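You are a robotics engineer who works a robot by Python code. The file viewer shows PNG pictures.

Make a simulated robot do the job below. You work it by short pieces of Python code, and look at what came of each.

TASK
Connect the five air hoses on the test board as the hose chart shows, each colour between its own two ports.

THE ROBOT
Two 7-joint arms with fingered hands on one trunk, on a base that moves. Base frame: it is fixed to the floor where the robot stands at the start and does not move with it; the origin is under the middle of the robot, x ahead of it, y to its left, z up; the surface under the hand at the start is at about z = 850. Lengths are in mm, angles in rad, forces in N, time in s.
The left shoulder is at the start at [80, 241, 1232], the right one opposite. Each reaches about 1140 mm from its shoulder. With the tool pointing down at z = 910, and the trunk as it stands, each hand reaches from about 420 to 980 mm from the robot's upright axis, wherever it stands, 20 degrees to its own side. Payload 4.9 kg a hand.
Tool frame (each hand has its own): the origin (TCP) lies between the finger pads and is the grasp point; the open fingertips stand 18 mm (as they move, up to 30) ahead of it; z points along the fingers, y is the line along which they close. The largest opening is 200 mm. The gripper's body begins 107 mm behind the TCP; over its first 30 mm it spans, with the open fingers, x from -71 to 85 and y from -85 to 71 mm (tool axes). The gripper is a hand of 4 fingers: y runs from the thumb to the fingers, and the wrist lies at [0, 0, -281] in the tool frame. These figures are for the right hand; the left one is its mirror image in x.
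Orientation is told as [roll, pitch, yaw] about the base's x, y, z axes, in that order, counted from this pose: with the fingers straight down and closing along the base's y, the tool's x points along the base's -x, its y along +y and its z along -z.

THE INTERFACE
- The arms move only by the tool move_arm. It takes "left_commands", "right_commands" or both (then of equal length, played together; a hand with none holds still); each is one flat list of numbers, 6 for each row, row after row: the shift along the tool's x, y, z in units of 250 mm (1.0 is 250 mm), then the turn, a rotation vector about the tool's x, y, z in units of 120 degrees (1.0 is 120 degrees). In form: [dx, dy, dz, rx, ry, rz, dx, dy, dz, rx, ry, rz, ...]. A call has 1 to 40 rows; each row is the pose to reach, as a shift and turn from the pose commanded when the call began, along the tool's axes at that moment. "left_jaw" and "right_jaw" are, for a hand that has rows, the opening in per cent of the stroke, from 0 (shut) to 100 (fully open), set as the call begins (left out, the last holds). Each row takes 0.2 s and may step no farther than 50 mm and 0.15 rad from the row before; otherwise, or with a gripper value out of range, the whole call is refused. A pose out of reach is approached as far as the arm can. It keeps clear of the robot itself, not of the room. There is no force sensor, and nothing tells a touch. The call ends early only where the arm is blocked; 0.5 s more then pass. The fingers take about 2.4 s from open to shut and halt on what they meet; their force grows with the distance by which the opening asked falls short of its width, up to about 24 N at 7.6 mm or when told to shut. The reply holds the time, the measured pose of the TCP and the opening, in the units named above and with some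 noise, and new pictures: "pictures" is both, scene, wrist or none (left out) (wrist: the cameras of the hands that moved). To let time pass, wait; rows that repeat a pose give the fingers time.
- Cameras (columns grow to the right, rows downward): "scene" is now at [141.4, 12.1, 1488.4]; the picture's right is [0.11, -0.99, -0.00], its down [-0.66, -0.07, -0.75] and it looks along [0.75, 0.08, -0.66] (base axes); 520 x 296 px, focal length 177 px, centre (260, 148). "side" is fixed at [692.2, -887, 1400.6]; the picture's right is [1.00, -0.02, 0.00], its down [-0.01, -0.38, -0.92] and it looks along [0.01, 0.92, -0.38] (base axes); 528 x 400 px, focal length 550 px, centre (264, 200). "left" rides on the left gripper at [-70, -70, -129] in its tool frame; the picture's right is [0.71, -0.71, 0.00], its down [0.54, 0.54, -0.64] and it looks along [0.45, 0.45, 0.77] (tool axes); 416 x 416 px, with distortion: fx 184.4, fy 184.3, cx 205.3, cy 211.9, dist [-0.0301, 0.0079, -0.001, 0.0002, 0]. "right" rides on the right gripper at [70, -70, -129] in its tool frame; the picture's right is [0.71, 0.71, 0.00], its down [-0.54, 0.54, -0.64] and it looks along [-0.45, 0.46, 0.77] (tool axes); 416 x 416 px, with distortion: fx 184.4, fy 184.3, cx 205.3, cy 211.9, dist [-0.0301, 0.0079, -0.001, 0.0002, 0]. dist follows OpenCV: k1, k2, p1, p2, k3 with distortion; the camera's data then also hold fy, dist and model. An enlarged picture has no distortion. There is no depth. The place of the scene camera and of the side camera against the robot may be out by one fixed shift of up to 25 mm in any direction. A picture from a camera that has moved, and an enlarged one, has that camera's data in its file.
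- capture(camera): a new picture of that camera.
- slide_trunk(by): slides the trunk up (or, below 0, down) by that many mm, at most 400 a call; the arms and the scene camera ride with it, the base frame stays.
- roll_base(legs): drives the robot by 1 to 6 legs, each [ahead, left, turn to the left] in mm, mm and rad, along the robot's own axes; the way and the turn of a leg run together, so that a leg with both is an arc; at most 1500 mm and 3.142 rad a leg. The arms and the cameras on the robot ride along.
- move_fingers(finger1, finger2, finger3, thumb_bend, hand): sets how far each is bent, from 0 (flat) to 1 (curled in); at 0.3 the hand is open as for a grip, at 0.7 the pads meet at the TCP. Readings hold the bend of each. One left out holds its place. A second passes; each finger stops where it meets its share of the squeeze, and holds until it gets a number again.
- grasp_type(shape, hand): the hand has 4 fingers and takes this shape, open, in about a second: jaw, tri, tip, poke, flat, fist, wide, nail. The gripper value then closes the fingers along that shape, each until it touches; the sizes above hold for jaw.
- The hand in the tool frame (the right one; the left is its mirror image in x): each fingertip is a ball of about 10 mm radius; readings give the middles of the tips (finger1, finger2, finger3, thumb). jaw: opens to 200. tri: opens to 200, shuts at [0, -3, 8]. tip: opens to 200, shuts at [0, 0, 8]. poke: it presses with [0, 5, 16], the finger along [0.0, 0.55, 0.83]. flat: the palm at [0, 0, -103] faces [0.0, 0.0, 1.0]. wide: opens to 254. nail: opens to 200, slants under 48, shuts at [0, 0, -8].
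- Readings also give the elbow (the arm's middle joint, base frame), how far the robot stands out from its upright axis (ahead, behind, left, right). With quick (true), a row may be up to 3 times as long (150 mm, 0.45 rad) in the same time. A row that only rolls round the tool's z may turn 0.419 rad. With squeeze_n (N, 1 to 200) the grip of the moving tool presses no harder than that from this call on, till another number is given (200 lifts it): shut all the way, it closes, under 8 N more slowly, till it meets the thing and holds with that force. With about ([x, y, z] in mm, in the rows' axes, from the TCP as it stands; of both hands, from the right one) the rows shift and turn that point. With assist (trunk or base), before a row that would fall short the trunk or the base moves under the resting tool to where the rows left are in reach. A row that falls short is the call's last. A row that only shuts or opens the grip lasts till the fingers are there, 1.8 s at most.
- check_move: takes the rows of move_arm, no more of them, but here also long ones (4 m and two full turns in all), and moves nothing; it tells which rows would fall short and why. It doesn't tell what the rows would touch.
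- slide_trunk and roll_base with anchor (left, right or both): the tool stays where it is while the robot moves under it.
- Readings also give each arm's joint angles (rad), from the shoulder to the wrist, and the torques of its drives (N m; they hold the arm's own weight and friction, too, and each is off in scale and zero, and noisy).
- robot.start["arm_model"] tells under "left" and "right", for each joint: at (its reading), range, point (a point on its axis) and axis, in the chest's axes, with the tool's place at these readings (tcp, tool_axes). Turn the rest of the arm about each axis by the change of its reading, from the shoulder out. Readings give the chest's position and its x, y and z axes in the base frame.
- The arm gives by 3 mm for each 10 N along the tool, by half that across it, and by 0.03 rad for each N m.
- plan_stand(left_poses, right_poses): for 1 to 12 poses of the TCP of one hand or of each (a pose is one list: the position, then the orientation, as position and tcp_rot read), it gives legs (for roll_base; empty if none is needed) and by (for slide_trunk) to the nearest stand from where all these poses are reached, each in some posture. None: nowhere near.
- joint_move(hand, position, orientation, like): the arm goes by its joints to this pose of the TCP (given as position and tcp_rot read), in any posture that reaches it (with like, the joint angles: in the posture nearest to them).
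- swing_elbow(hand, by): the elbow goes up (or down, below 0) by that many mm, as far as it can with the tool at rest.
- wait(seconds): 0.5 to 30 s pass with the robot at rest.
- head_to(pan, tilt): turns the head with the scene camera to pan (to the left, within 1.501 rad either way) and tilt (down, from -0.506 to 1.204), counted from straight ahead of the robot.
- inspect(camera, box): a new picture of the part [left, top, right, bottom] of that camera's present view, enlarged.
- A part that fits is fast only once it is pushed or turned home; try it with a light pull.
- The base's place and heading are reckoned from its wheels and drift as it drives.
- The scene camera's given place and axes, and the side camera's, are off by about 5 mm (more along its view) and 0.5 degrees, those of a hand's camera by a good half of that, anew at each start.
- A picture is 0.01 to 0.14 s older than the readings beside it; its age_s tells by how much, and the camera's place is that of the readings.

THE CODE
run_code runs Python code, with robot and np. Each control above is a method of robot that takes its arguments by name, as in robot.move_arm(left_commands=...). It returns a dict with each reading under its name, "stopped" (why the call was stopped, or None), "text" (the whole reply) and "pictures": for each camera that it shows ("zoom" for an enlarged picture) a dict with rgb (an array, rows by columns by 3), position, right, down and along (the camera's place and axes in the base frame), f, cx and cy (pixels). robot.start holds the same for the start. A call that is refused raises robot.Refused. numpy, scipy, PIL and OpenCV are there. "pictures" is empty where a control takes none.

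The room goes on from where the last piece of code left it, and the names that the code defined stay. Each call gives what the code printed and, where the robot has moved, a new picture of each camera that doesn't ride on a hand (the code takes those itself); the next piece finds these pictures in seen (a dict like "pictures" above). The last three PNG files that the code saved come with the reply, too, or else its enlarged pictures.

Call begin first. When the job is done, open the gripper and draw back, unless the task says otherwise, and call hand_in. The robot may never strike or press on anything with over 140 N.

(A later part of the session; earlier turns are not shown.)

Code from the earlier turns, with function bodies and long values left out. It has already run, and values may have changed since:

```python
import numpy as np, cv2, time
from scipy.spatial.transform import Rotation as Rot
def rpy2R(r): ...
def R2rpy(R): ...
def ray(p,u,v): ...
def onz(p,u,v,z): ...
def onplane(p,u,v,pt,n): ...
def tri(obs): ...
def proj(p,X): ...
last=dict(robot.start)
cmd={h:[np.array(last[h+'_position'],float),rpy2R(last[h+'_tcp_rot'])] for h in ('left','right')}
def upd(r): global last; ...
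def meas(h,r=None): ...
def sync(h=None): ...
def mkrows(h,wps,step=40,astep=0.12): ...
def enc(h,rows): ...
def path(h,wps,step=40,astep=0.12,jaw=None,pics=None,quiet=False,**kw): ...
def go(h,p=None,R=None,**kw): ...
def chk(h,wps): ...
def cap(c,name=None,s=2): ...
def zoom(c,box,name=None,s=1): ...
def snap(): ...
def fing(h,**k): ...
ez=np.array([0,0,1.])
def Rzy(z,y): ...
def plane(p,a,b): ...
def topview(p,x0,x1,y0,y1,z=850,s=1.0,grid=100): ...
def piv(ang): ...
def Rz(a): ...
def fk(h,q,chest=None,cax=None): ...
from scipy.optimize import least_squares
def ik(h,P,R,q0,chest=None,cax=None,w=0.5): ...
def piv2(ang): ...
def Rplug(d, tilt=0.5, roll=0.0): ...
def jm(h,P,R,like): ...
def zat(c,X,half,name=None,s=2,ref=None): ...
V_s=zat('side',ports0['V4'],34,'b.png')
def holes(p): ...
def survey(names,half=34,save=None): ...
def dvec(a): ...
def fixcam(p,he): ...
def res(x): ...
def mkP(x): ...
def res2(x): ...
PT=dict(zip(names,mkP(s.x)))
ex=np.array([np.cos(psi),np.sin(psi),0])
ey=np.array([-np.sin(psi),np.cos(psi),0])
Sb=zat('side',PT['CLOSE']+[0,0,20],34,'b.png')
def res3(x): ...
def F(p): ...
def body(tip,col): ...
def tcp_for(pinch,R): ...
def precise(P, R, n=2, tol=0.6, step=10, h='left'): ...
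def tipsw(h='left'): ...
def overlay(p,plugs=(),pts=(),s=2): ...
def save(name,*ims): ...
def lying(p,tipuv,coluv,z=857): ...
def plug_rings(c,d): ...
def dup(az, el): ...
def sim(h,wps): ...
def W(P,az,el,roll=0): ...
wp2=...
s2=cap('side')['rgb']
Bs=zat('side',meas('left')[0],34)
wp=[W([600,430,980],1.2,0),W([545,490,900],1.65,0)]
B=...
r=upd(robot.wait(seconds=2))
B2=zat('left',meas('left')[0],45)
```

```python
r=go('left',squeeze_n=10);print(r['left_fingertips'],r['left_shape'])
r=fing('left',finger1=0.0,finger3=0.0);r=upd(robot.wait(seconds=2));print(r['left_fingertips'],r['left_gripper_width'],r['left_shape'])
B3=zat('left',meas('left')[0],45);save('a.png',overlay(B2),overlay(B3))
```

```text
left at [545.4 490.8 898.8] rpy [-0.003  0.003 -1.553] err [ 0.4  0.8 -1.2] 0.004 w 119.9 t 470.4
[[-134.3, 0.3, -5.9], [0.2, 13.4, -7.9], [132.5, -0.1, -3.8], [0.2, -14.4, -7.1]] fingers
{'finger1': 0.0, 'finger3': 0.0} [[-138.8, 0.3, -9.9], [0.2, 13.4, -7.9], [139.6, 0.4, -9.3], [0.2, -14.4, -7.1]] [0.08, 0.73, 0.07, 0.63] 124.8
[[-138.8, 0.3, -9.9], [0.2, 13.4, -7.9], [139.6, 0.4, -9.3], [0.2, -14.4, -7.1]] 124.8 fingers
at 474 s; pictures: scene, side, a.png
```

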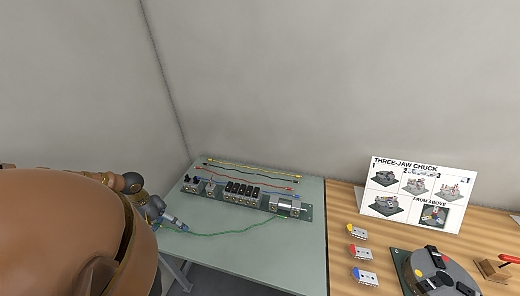

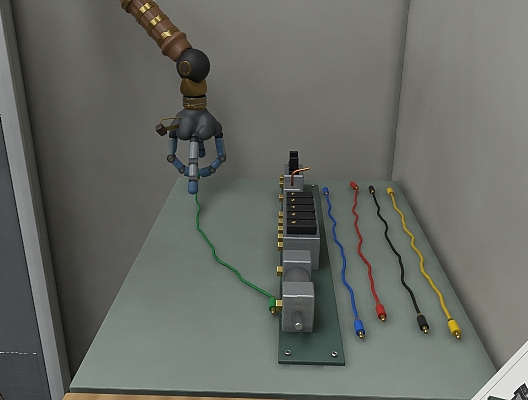

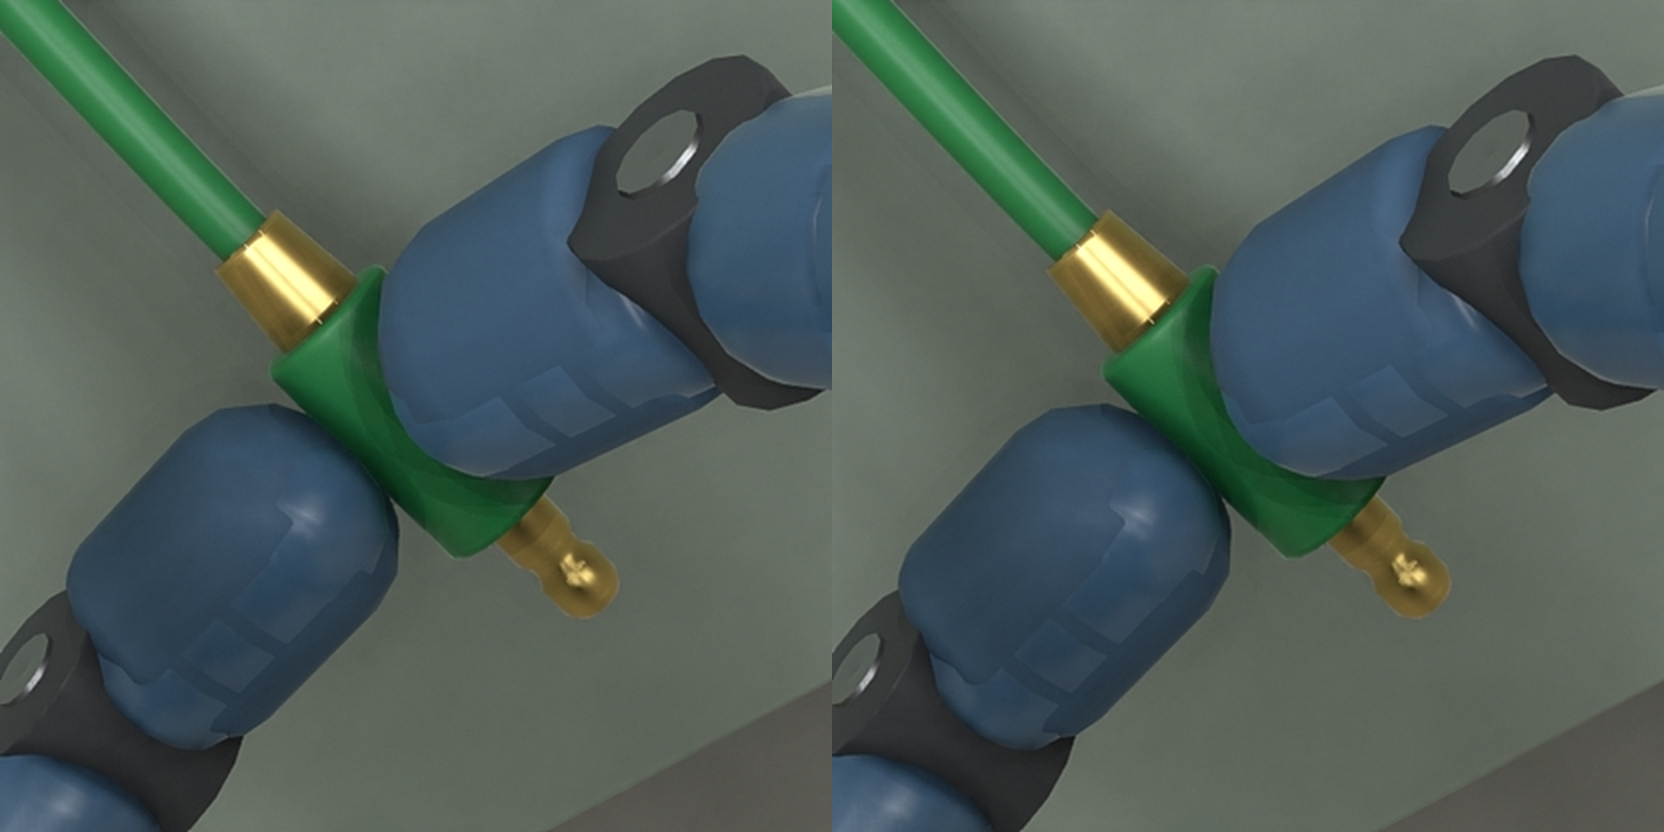

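```python
r=go('left',squeeze_n=30);print(r['left_fingertips'],r['left_shape'])
r=fing('left',finger1=0.0,finger3=0.0);r=upd(robot.wait(seconds=1));print(r['left_fingertips'],r['left_gripper_width'],r['left_shape'])
B3=zat('left',meas('left')[0],45)
r=go('left',[560,470,866],step=8);e0=meas('left')[0]-cmd['left'][0]
for z in (861,858,856,854):
    r=go('left',[560,470,z],step=3,quiet=True);print(z,meas('left')[0],meas('left')[0]-cmd['left'][0]-e0,tipsw()[:,2],r['left_joint torques'][1],r['left_fingertips'][1],r['left_fingertips'][3])
B4=zat('left',meas('left')[0],45);save('a.png',overlay(B3),overlay(B4))
```

```text
left at [545.4 490.8 898.8] rpy [-0.003  0.003 -1.553] err [ 0.4  0.8 -1.2] 0.004 w 124.8 t 474.4
[[-138.8, 0.3, -9.9], [0.2, 13.4, -7.9], [139.9, -0.3, -10.4], [0.2, -14.4, -7.1]] fingers
{'finger1': 0.0, 'finger3': 0.0} [[-138.8, 0.3, -9.9], [0.2, 13.4, -7.9], [139.9, -0.3, -10.4], [0.2, -14.4, -7.1]] [0.08, 0.73, 0.0, 0.63] 124.8
[[-138.8, 0.3, -9.9], [0.2, 13.4, -7.9], [139.9, -0.3, -10.4], [0.2, -14.4, -7.1]] 124.8 fingers
left at [560.3 470.9 865.1] rpy [-0.003  0.003 -1.553] err [ 0.3  0.9 -0.9] 0.004 w 124.8 t 478.4
861 [560.9 469.1 861.7] [ 0.6 -1.8  1.6] [871.183 868.678 872.52  868.829] 30.91 [1.1, 12.4, -7.0] [0.2, -14.4, -7.1]
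858 [560.9 469.5 857.9] [ 0.6 -1.4  0.8] [867.383 865.676 868.72  865.029] 29.98 [0.6, 12.7, -7.8] [0.2, -14.4, -7.1]
856 [560.3 469.9 857.1] [ 0. -1.  2.] [866.583 865.282 867.92  864.43 ] 29.26 [2.2, 12.3, -8.2] [0.3, -14.5, -7.3]
854 [559.7 468.4 855.6] [-0.6 -2.5  2.5] [864.944 863.796 866.56  862.916] 28.55 [2.2, 12.3, -8.2] [0.3, -14.5, -7.3]
at 481 s; pictures: scene, side, a.png
```

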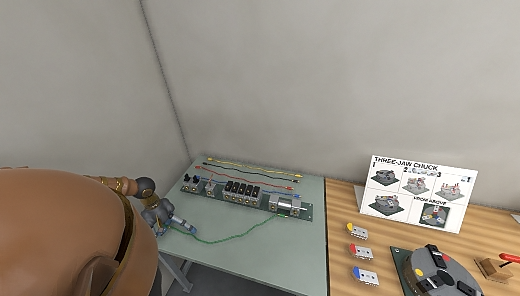

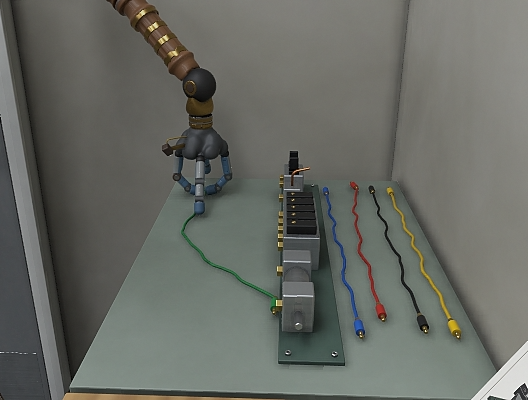

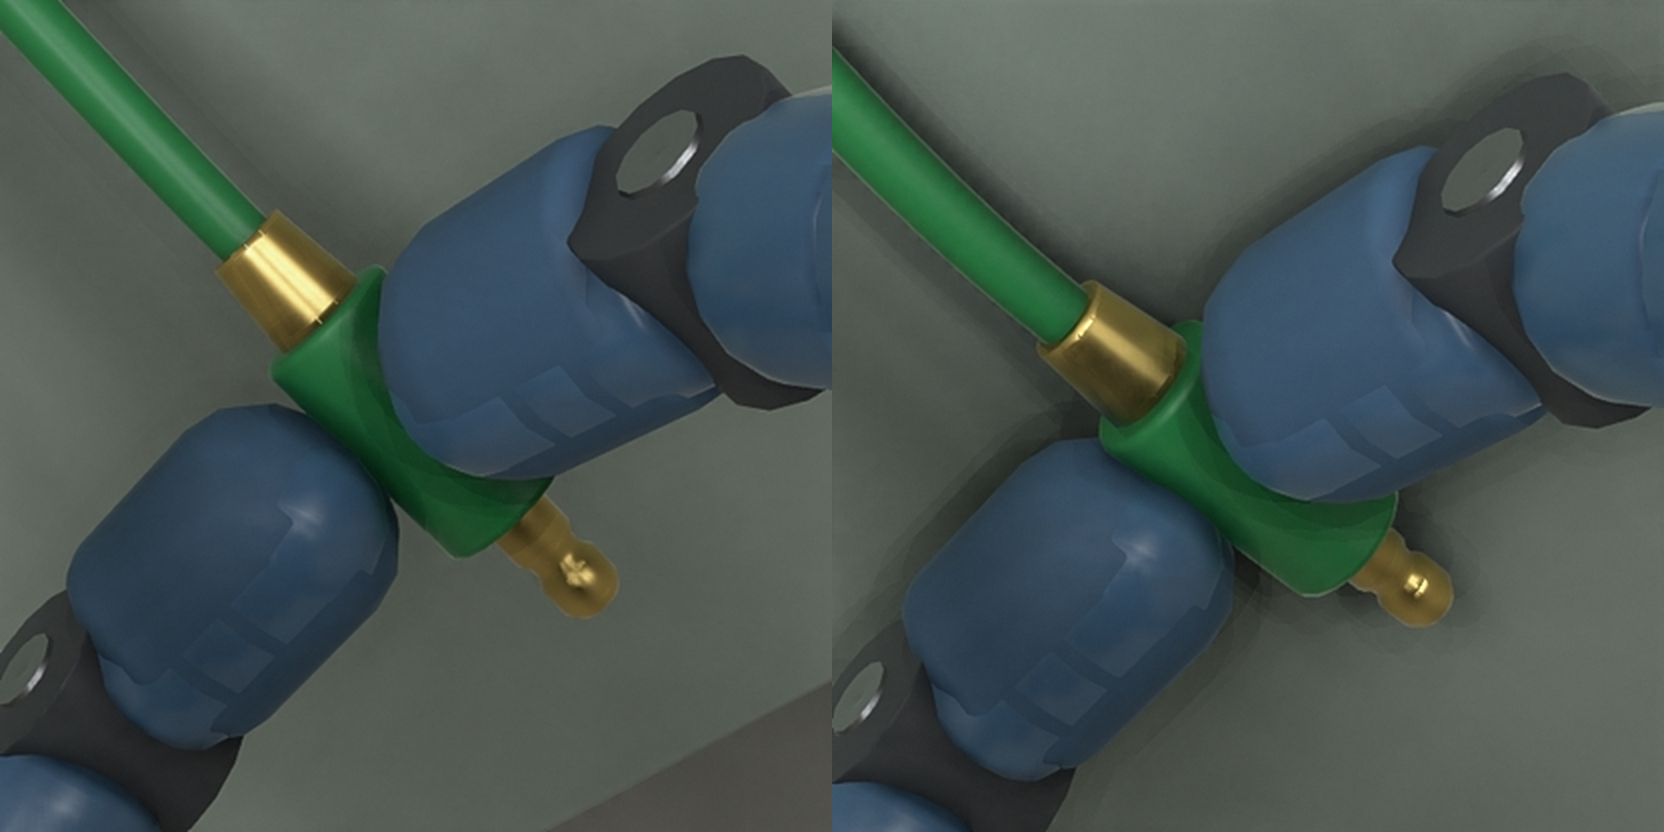

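```python
r=go('left',[560,470,857],jaw=12,squeeze_n=200);r=upd(robot.wait(seconds=1));print(r['left_fingertips'],r['left_shape'])
B5=zat('left',meas('left')[0],45)
for z in (855,853.5,852):
    r=go('left',[560,470,z],step=3,quiet=True);print(z,meas('left')[0],meas('left')[0]-cmd['left'][0]-e0,tipsw()[:,2],r['left_joint torques'][1],r['left_fingertips'][1],r['left_fingertips'][3])
B6=zat('left',meas('left')[0],45);save('a.png',overlay(B5),overlay(B6))
```

```text
left at [559.5 468.6 855.4] rpy [-0.002  0.002 -1.552] err [-0.5 -1.4 -1.6] 0.003 w 12.7 t 482.1
[[-145.3, -0.1, -13.1], [0.3, 21.3, -8.1], [144.9, 0.0, -11.9], [0.3, -23.0, -8.3]] nail
855 [561.1 468.6 854.1] [ 0.8 -2.3  0. ] [866.91  862.158 865.488 862.447] 32.07 [0.3, 21.3, -8.1] [0.3, -23.0, -8.3]
853.5 [559.4 468.9 852.1] [-0.9 -2.  -0.5] [864.91  860.158 863.488 860.447] 32.3 [0.3, 21.3, -8.1] [0.3, -23.0, -8.3]
852 [560.8 469.  851.1] [ 0.5 -1.9  0. ] [863.91  859.158 862.488 859.447] 32.07 [0.3, 21.3, -8.1] [0.3, -23.0, -8.3]
at 485 s; pictures: scene, side, a.png
```

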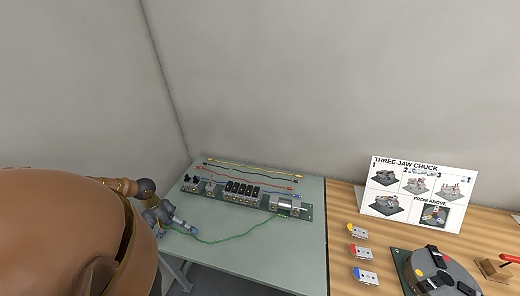

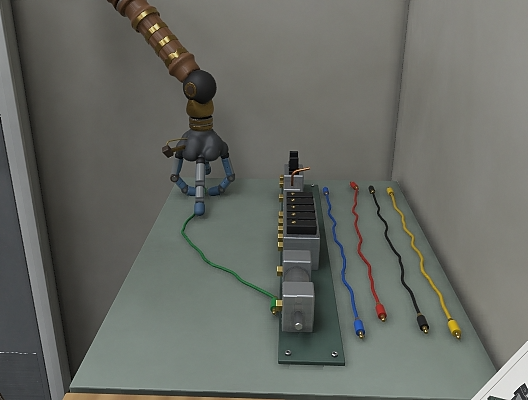

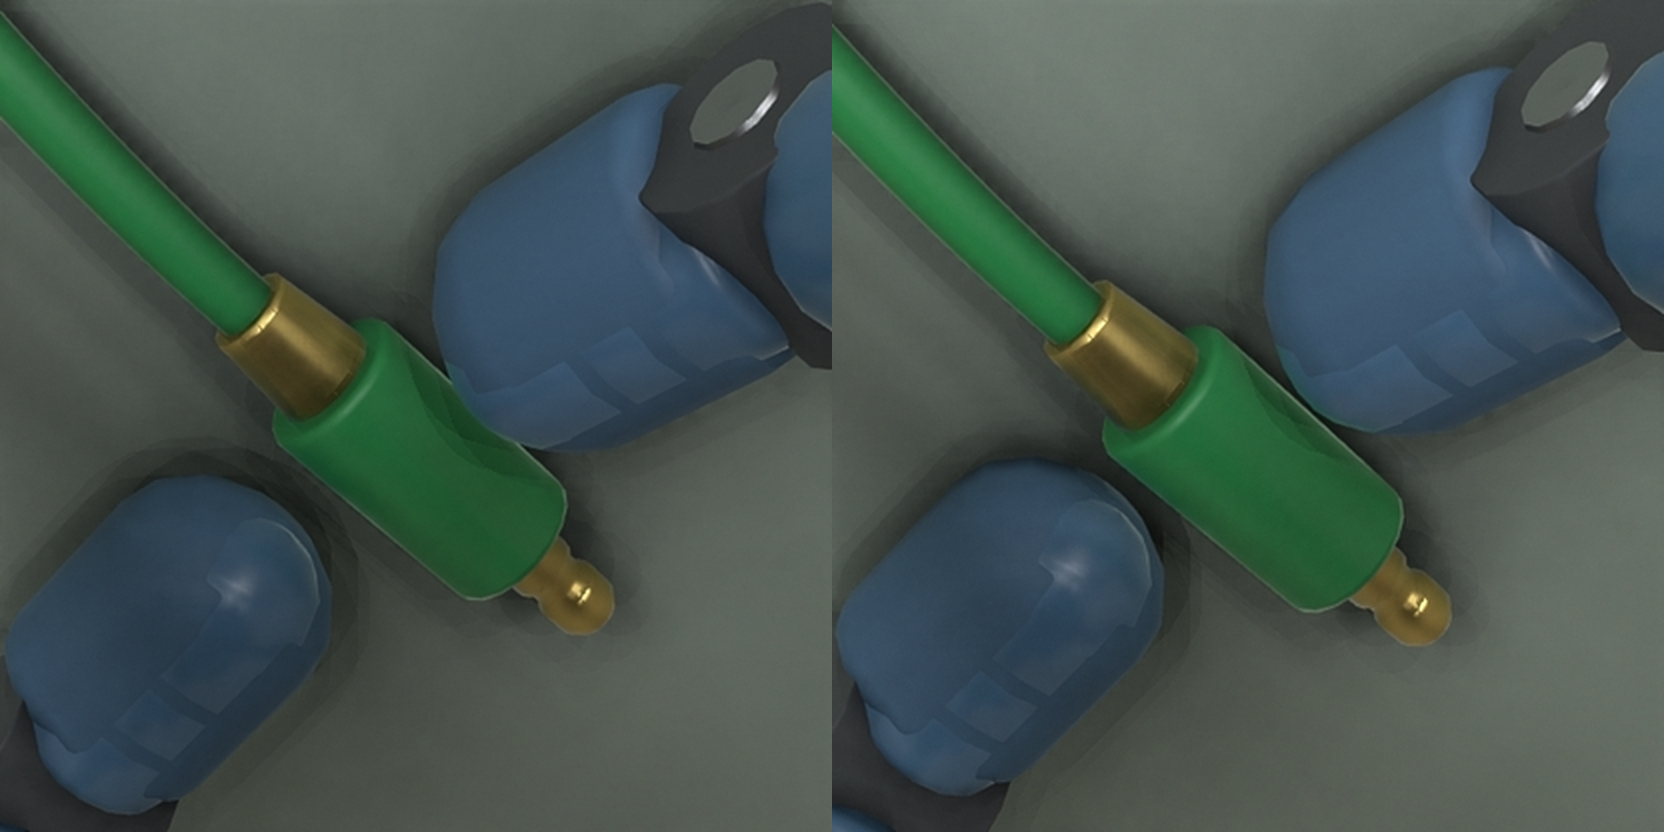

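```python
for z in (850.5,849,847.5,846):
    r=go('left',[560,470,z],step=3,quiet=True);e=meas('left')[0]-cmd['left'][0]-e0;print(z,meas('left')[0],e,tipsw()[:,2],r['left_joint torques'][1],r['left_fingertips'][1],r['left_fingertips'][3])
    if e[2]>1.5: break
r=go('left',jaw=0,squeeze_n=8);r=upd(robot.wait(seconds=0.5));print(r['left_fingertips'],r['left_gripper_width'],tipsw()[:,2])
B5=zat('left',meas('left')[0],45)
r=go('left',cmd['left'][0]+[0,0,30],step=8);print(r['left_fingertips'],r['left_gripper_width'])
B6=zat('left',meas('left')[0],45);save('a.png',overlay(B5),overlay(B6))
```

```text
850.5 [560.4 468.7 851. ] [ 0.1 -2.2  1.4] [863.809 859.079 862.388 859.324] 31.02 [0.3, 21.3, -8.1] [0.3, -23.0, -8.3]
849 [560.6 468.7 850.7] [ 0.3 -2.2  2.6] [863.219 858.759 862.375 859.445] 29.98 [0.3, 21.3, -8.1] [0.6, -21.1, -8.7]
left at [561.3 468.5 851. ] rpy [-0.001  0.004 -1.552] err [ 1.3 -1.5  2. ] 0.004 w 11.5 t 487.5
[[-139.6, -0.4, -8.4], [0.5, 15.0, -10.2], [136.8, 0.2, -4.8], [-0.7, -15.3, -9.8]] 14.6 [858.322 860.371 855.273 860.029]
left at [560.7 469.6 878.5] rpy [-0.002  0.002 -1.553] err [ 0.7 -0.4 -0.5] 0.003 w 12.4 t 489.3
[[-116.5, 0.2, 5.5], [0.1, 16.0, -8.4], [125.2, -0.2, 1.8], [-0.2, -14.9, -9.1]] 12.4
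at 489 s; pictures: scene, side, a.png
```

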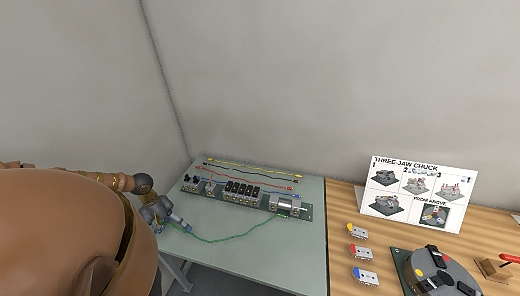

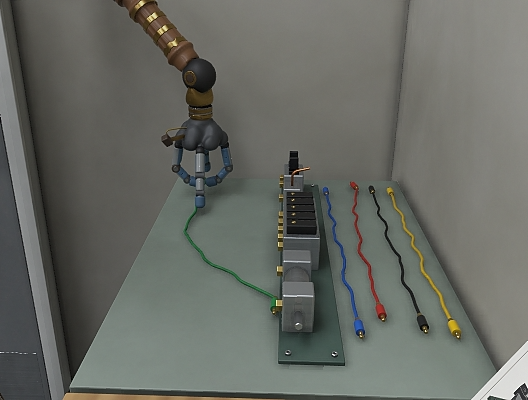

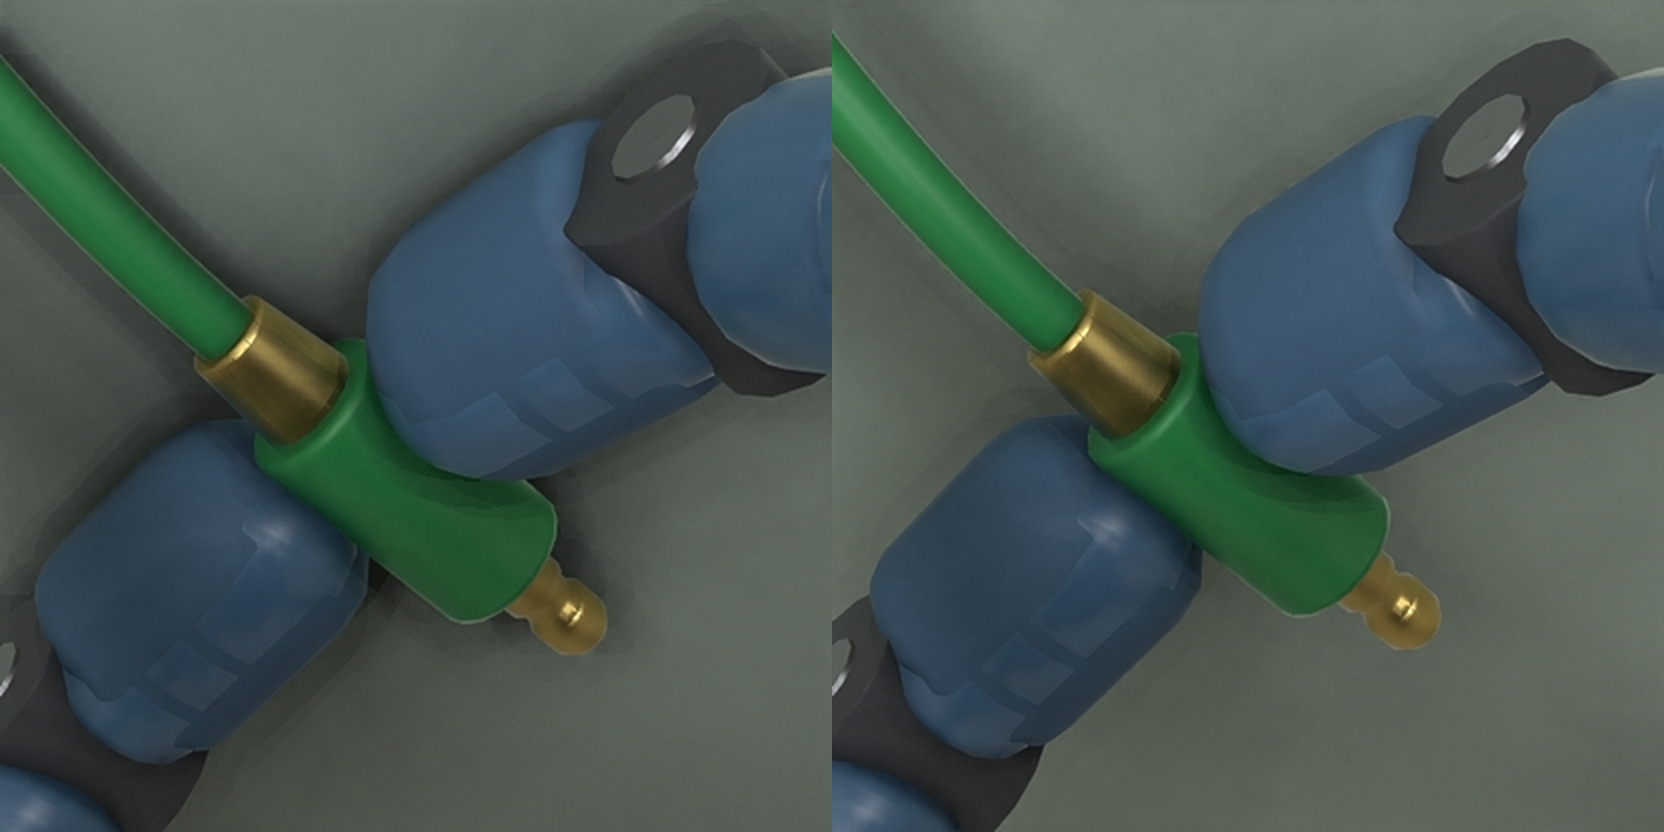

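```python
ims=[]
for sq in (12,16):
    r=go('left',squeeze_n=sq,quiet=True);r=upd(robot.wait(seconds=2));print(sq,r['left_fingertips'],r['left_gripper_width'])
    ims.append(overlay(zat('left',meas('left')[0],45)))
    if abs(r['left_fingertips'][1][0])>3: break
save('a.png',*ims)
```

```text
12 [[-115.6, 1.0, 7.0], [0.1, 16.0, -8.4], [115.9, 0.5, 6.0], [0.7, -13.6, -9.4]] 10.9
16 [[-115.6, 1.0, 7.0], [1.0, 14.7, -9.4], [115.9, 0.5, 6.0], [0.7, -13.6, -9.4]] 10.8
at 495 s; pictures: scene, side, a.png
```

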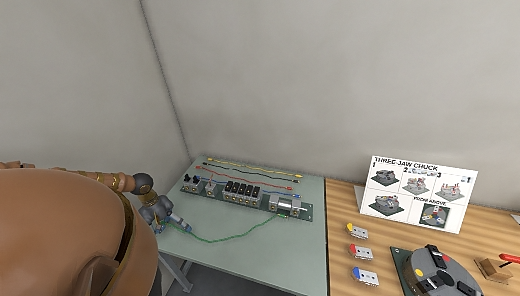

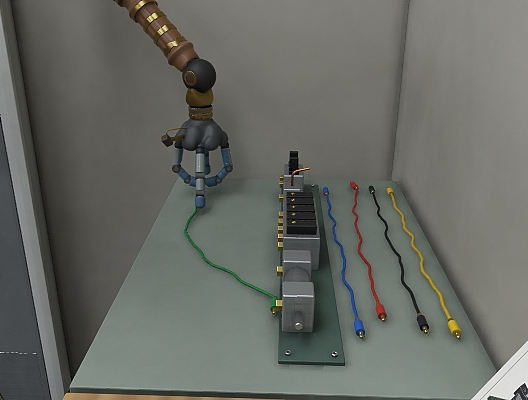

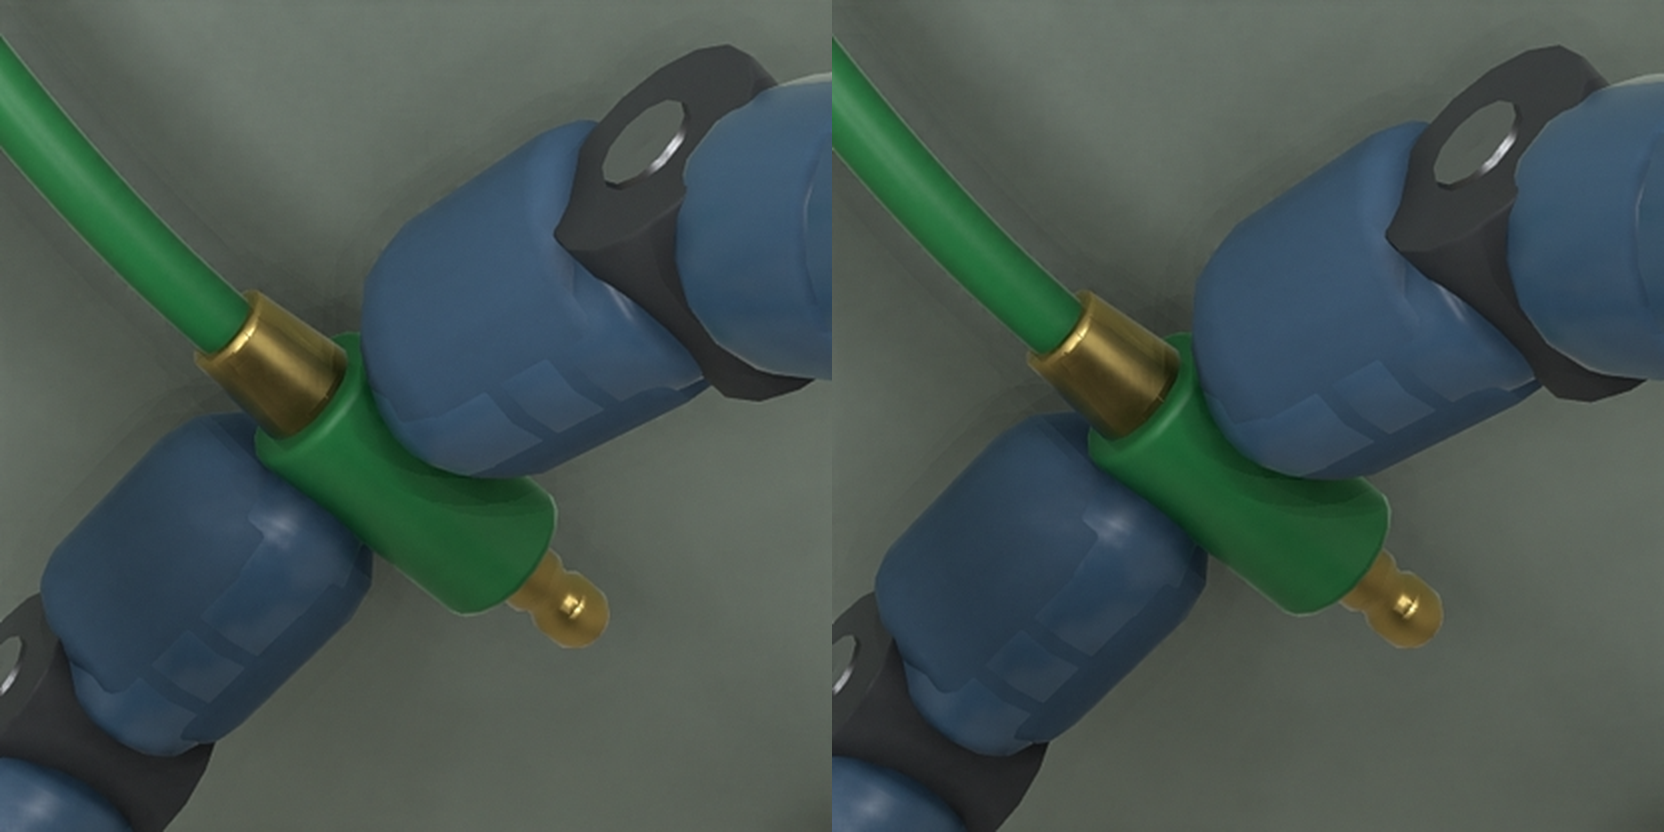

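```python
r=fing('left',finger1=0.0,finger3=0.0);r=upd(robot.wait(seconds=1));print(r['left_fingertips'])
def tcp_plug(cw,R,ct): return np.array(cw,float)-R@np.array(ct,float)
ct=np.array([3,0,-6.]);Ri=Rplug(ex,0,-0.35)
Pp=tcp_plug(PT['BLOW']-ex*(26.8+20),Ri,ct)
wp=[W([560,440,960],1.2,0),W([600,370,990],0.4,0,-0.2),(Pp-ex*110+[0,0,40],Ri),(Pp-ex*60+[0,0,10],Ri)]
if sim('left',wp+[(Pp+ex*40,Ri)]):
    r=path('left',wp,step=15,astep=0.08);print(r['left_joint angles'],r['left_elbow'],r['left_fingertips'])
    B=zat('left',meas('left')[0]+ex*20,45);Bs=zat('side',meas('left')[0]+ex*70+ez*30,45)
    save('a.png',overlay(B),overlay(Bs))
```

```text
{'finger1': 0.0, 'finger3': 0.0} [[-128.4, -0.1, -1.4], [1.0, 14.7, -9.4], [131.1, 0.4, -3.5], [0.7, -13.6, -9.4]] [0.17, 0.74, 0.16, 0.63] 115.1
[[-128.4, -0.1, -1.4], [1.0, 14.7, -9.4], [131.1, 0.4, -3.5], [0.7, -13.6, -9.4]]
left at [635.6 341.4 905. ] rpy [-0.349  0.08   3.069] err [-6.703 -2.965  7.929] 0.081 w 121.5 t 502.9
[1.414, 1.679, -2.323, 2.183, 0.935, -1.192, -0.344] [450.8, 522.7, 1433.9] [[-136.0, -0.4, -6.5], [1.0, 14.7, -9.4], [117.8, -1.4, 3.1], [0.7, -13.6, -9.4]]
at 503 s; pictures: scene, side, a.png
```

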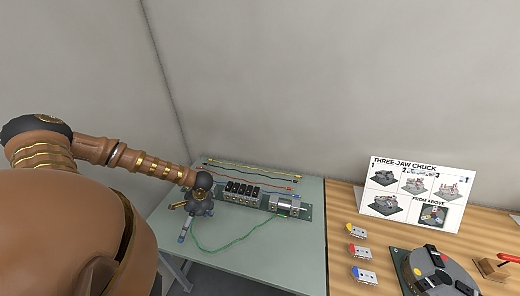

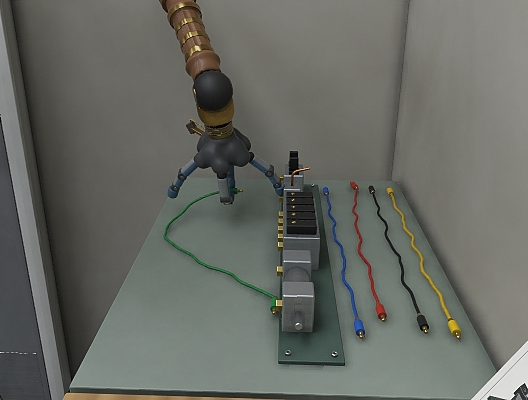

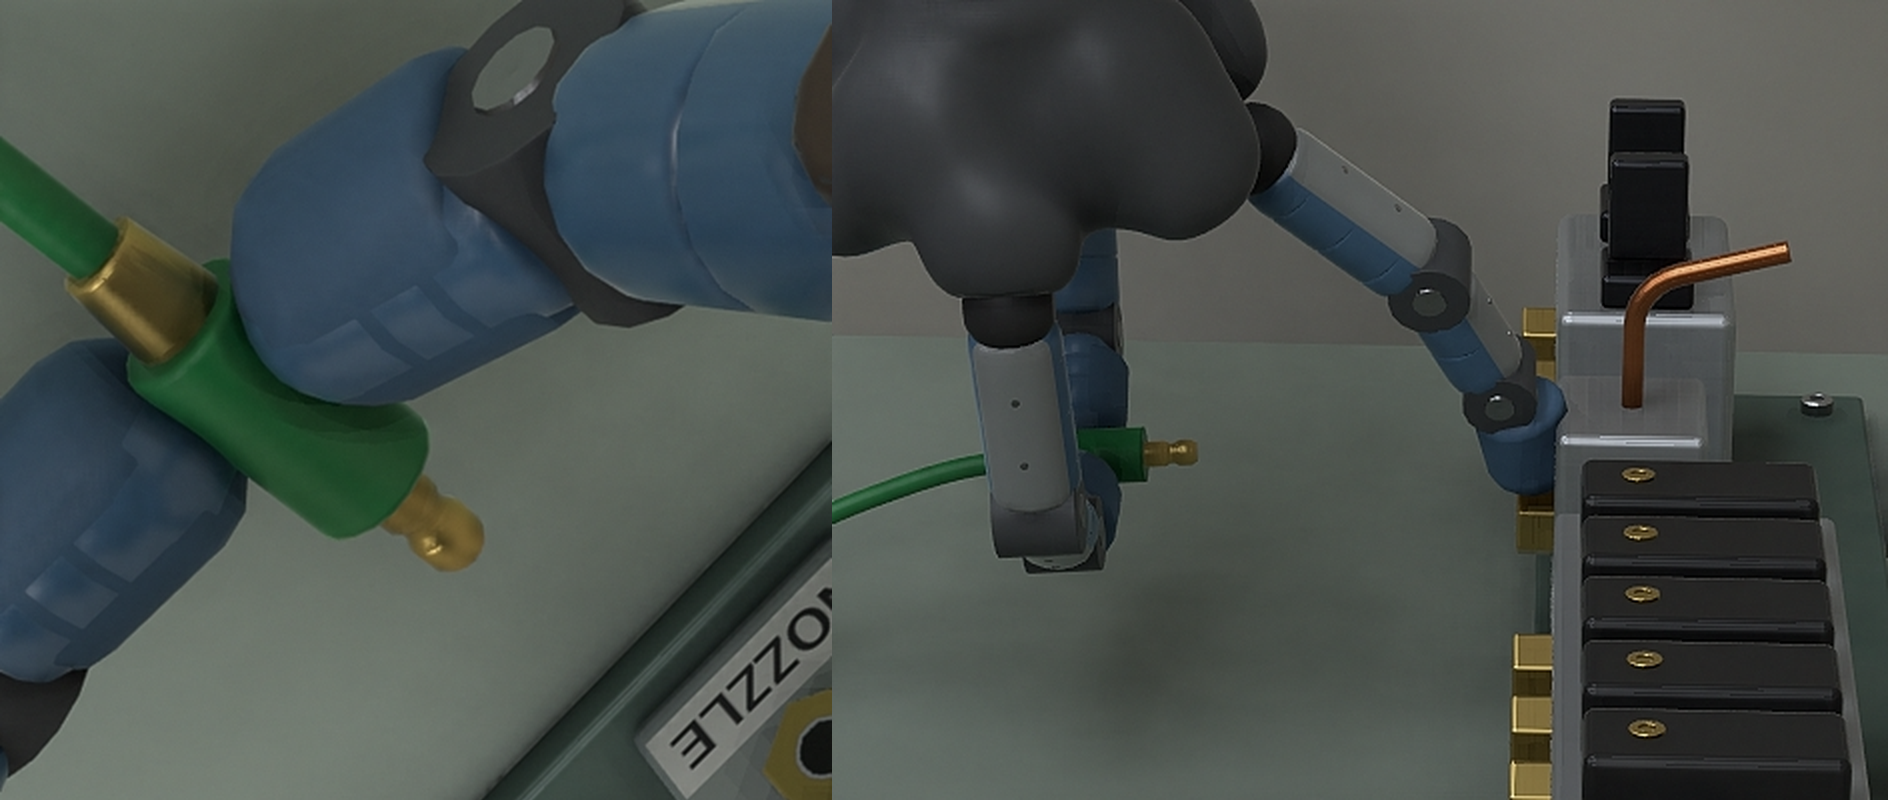

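```python
r=go('left',cmd['left'][0]-ex*45+[0,0,15],step=10)
r=go('left',cmd['left'][0]+[0,0,50],step=15,squeeze_n=60)
r=fing('left',finger1=0.0,finger3=0.0);r=upd(robot.wait(seconds=1));print(r['left_fingertips'])
B=zat('left',meas('left')[0],45);Bs=zat('side',meas('left')[0]+ex*50+ez*30,60)
save('a.png',overlay(B),overlay(Bs))
print('block top',onplane(F(Sb),660/2,457/2,PT['BLOW'],ey),onplane(F(Sb),757/2,457/2,PT['BLOW'],ey))
print('gripper block',onplane(F(Sb),790/2,340/2,PT['CLOSE']-ey*25,ey))
print('valve block',onplane(F(V_s),1005/2,333/2,PT['V5']-ey*22,ey),'sol front',onplane(F(V_s),620/2,185/2,PT['V5']-ey*13,ey),onplane(F(V_s),970/2,188/2,PT['V5']-ey*13,ey))
```

```text
left at [597.5 346.6 911. ] rpy [-0.351  0.002  3.082] err [ 0.115 -0.479 -1.071] 0.002 w 125.2 t 504.4
left at [596.3 346.3 961.1] rpy [-0.351  0.     3.082] err [-1.085 -0.779 -0.971] 0.001 w 125.2 t 505.7
{'finger1': 0.0, 'finger3': 0.0} [[-139.6, -0.4, -9.7], [2.0, 14.5, -9.3], [138.5, 0.6, -10.4], [0.7, -13.6, -9.4]] [0.08, 0.74, 0.07, 0.63] 125.2
[[-139.6, -0.4, -9.7], [2.0, 14.5, -9.3], [138.5, 0.6, -10.4], [0.7, -13.6, -9.4]]
block top [781.935 333.868 924.47 ] [801.253 332.701 924.722]
gripper block [813.92  400.176 924.947]
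valve block [814.192  59.641 923.455] sol front [752.699  72.373 944.485] [808.838  68.981 944.862]
at 508 s; pictures: scene, side, a.png
```

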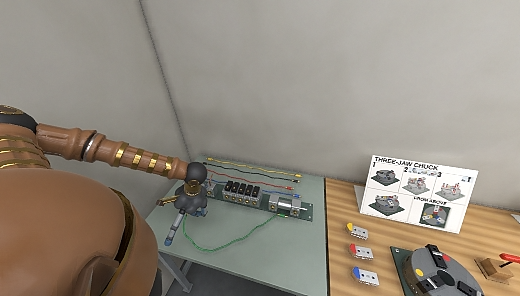

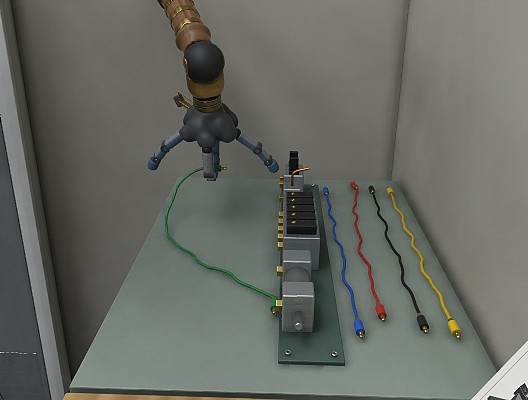

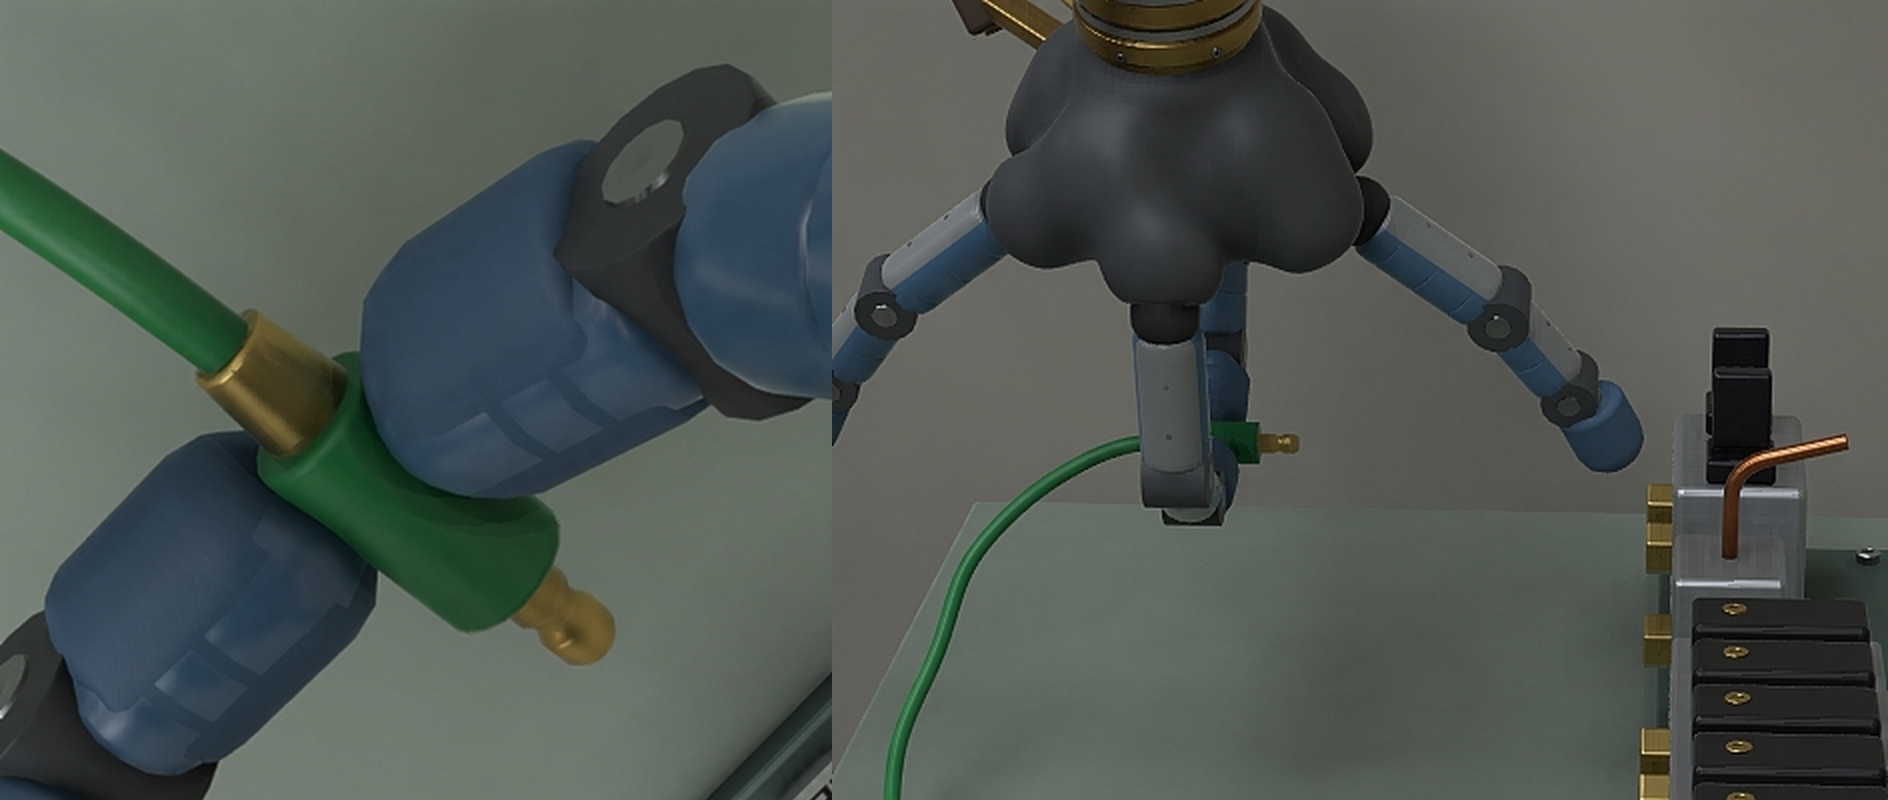

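```python
def inhand(B,ball,col,Bs=None,balls=None,show=True):
    pm,Rm=B['tool'];ft=np.array(last['left_fingertips']);mid=(ft[1]+ft[3])/2;pa=ft[1]-ft[3];pa/=np.linalg.norm(pa)
    def un(x):
        d=np.array([np.cos(x[4])*np.cos(x[3]),np.cos(x[4])*np.sin(x[3]),np.sin(x[4])]);return x[:3],d
    def rs(p,X,uv):
        q=F(p);pm_,Rm_=p['tool'];Xw=pm_+Rm_@X;return (proj(q,Xw)[0]-np.array(uv)/2)/q['f']*np.linalg.norm(Xw-q['position'])
    def f(x):
        c,d=un(x);o=list(rs(B,c+d*23.5,ball)/0.25)+list(rs(B,c-d*23.5,col)/0.3)
        if balls is not None:o+=list(rs(Bs,c+d*23.5,balls)/0.7)
        cp=c+d*((mid-c)@d);o.append((cp-mid)@pa/0.8);o.append(d@pa/0.12)
        return o
    s=least_squares(f,np.r_[mid+[0,0,3],0,0.1]);c,d=un(s.x)
    print('in hand c',c,'d',d,'res',np.round(s.fun,1))
    return c,d
def w_of(p,c,d): pm,Rm=p['tool'];return pm+Rm@c,Rm@d
cT,dT=inhand(B,(583,632),(228,345),Bs,(458,443))
save('a.png',overlay(B,[w_of(B,cT,dT)]),overlay(Bs,[w_of(Bs,cT,dT)]))
def align_R(dT,roll,axis=None):
    # hand orientation that puts the held plug along the port axis
    axis=ex if axis is None else axis
    up=-np.array([0,0,1.]);up=up-dT*(up@dT);up/=np.linalg.norm(up)   # tool-frame 'up' normal to plug
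    A=np.stack([dT,np.cross(up,dT),up],1)
    l=np.cross(ez,axis);l/=np.linalg.norm(l);u=np.cross(axis,l)
    Bm=Rot.from_rotvec(-axis*roll).as_matrix()@np.stack([axis,l,u],1)
    return Bm@A.T
def port_pose(port,gap,R,cT,dT):
    return PT[port]-ex*gap-R@(cT+dT*26.8)
Ri=align_R(dT,-0.35);print(R2rpy(Ri))
Pp=port_pose('BLOW',6,Ri,cT,dT);print(Pp)
def fing3(P,R):
    t=np.array(last['left_fingertips'][2]);return np.array([P+R@x for x in ([56,0,-100.],[100,0,-62.],t)])
print(fing3(Pp,Ri))
```

```text
in hand c [ 4.82   1.124 -1.602] d [ 0.993 -0.041 -0.108] res [ 0.5  0.1  0.5  0.2 -2.2  0.6  1.1  0. ]
[-0.348 -0.116  3.08 ]
[714.23  339.571 892.148]
[[778.472 301.46  979.075]
 [818.78  311.941 938.512]
 [852.392 326.913 885.68 ]]
at 508 s; pictures: a.png
```

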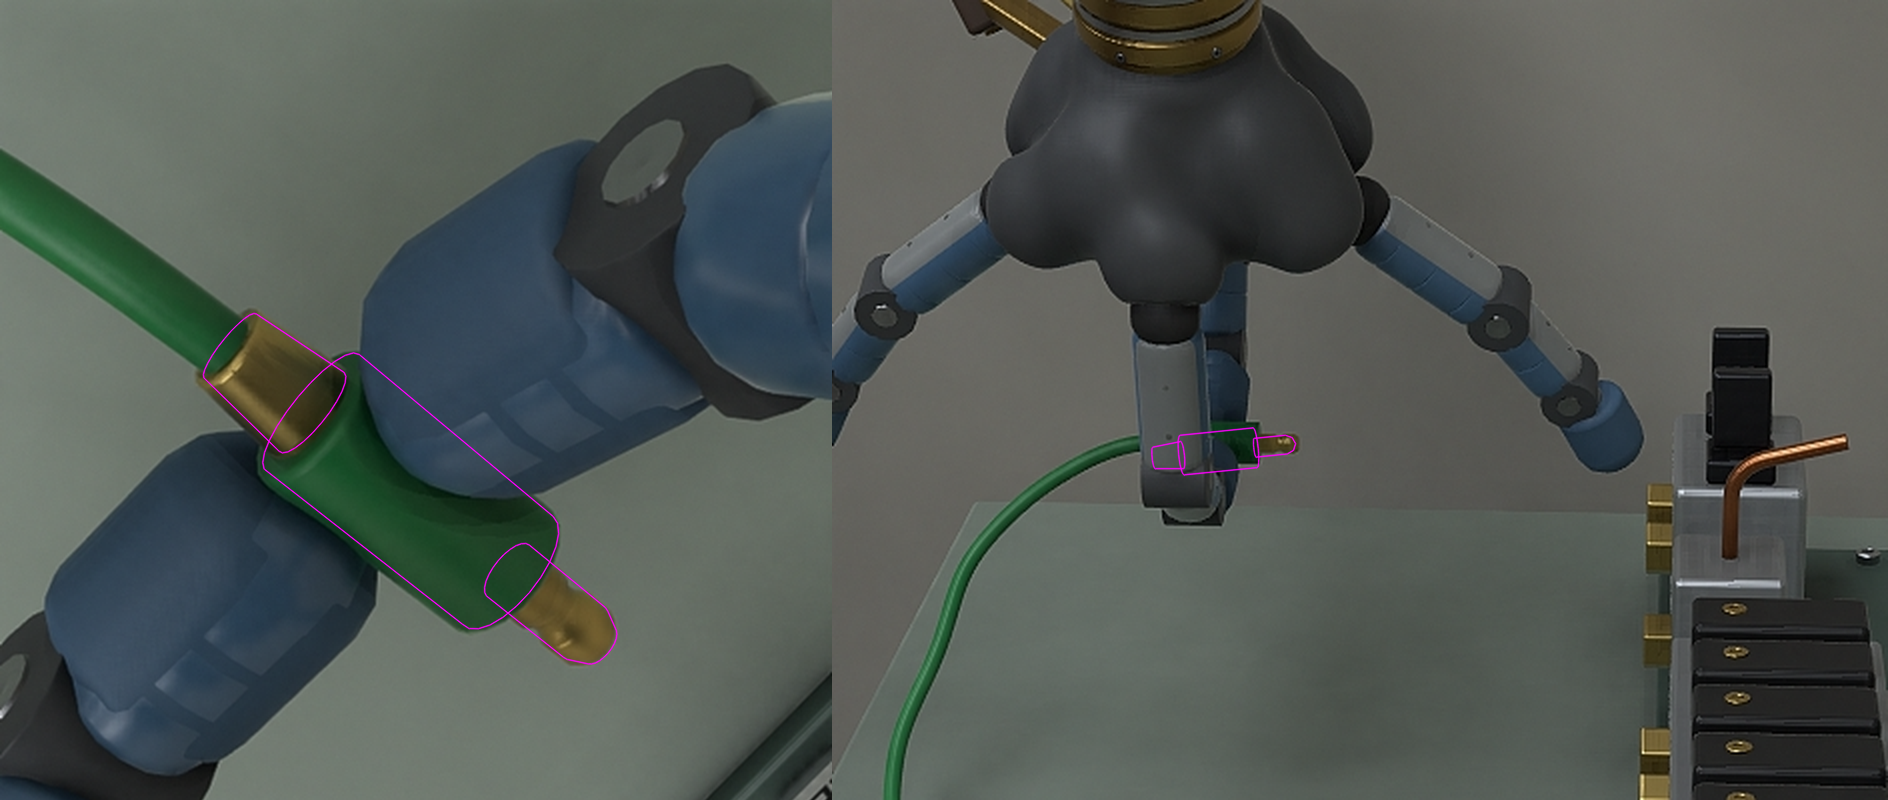

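```python
def inhand(B,ball,col,Bs,balls,rears):
    h=lambda uv:(uv[0]/2,uv[1]/2)
    o1,n1=plane(F(B),h(ball),h(col));o2,n2=plane(F(Bs),h(balls),h(rears))
    pm,Rm=B['tool'];d=np.cross(n1,n2);d/=np.linalg.norm(d);d*=np.sign(d@Rm[:,0])
    X,e=tri([(F(B),*h(ball)),(F(Bs),*h(balls))])
    c=Rm.T@(X-d*23.5-pm);dt=Rm.T@d
    print('in hand c',c,'d',dt,'miss',e,'world d (board)',np.array([d@ex,d@ey,d[2]]),'plane angle',round(np.degrees(np.arccos(abs(n1@n2))),0));return c,dt
cT,dT=inhand(B,(583,632),(226,346),Bs,(458,443),(308,442))
Ri=align_R(dT,-0.35);print(R2rpy(Ri))
Pp=port_pose('BLOW',6,Ri,cT,dT);print(Pp,fing3(Pp,Ri))
up=-Ri[:,2]
wp=[(Pp-ex*100+up*105,Ri),(Pp+up*105,Ri),(Pp+up*40,Ri)]
if sim('left',wp):
    r=path('left',wp,step=15);print(r['left_fingertips'])
    r=go('left',Pp+up*15,Ri,step=6);r=go('left',Pp,Ri,step=4);print(r['left_fingertips'])
    B=zat('left',PT['BLOW']-ex*22,40);Bs=zat('side',PT['BLOW']+ez*20,34)
    save('a.png',overlay(B,[w_of(B,cT,dT)],[PT['BLOW']]),overlay(Bs,[w_of(Bs,cT,dT)],[PT['BLOW']]))
```

```text
in hand c [ 5.498 -0.149 -3.811] d [ 1.     0.01  -0.013] miss [0.8, 0.8] world d (board) [ 1.    -0.013  0.009] plane angle 81.0
[-0.35  -0.009  3.095]
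[713.569 339.092 889.127] [[768.763 302.171 982.542]
 [812.995 313.15  946.445]
 [851.806 328.489 897.419]]
left at [713.5 323.3 925. ] rpy [-0.353 -0.006  3.098] err [ 0.228 -2.071 -1.698] 0.005 w 125.2 t 511.7
[[-139.6, -0.4, -9.7], [0.0, 13.7, -10.0], [138.5, 0.6, -10.4], [0.7, -13.6, -9.4]]
left at [713.9 333.5 901.5] rpy [-0.353 -0.006  3.098] err [ 0.443 -0.447 -1.716] 0.005 w 125.2 t 513.2
left at [714.6 339.2 888.9] rpy [-0.353 -0.006  3.098] err [ 1.031  0.108 -0.227] 0.005 w 125.2 t 514.5
[[-139.6, -0.4, -9.7], [0.0, 13.7, -10.0], [138.5, 0.6, -10.4], [0.7, -13.6, -9.4]]
at 515 s; pictures: scene, side, a.png
```

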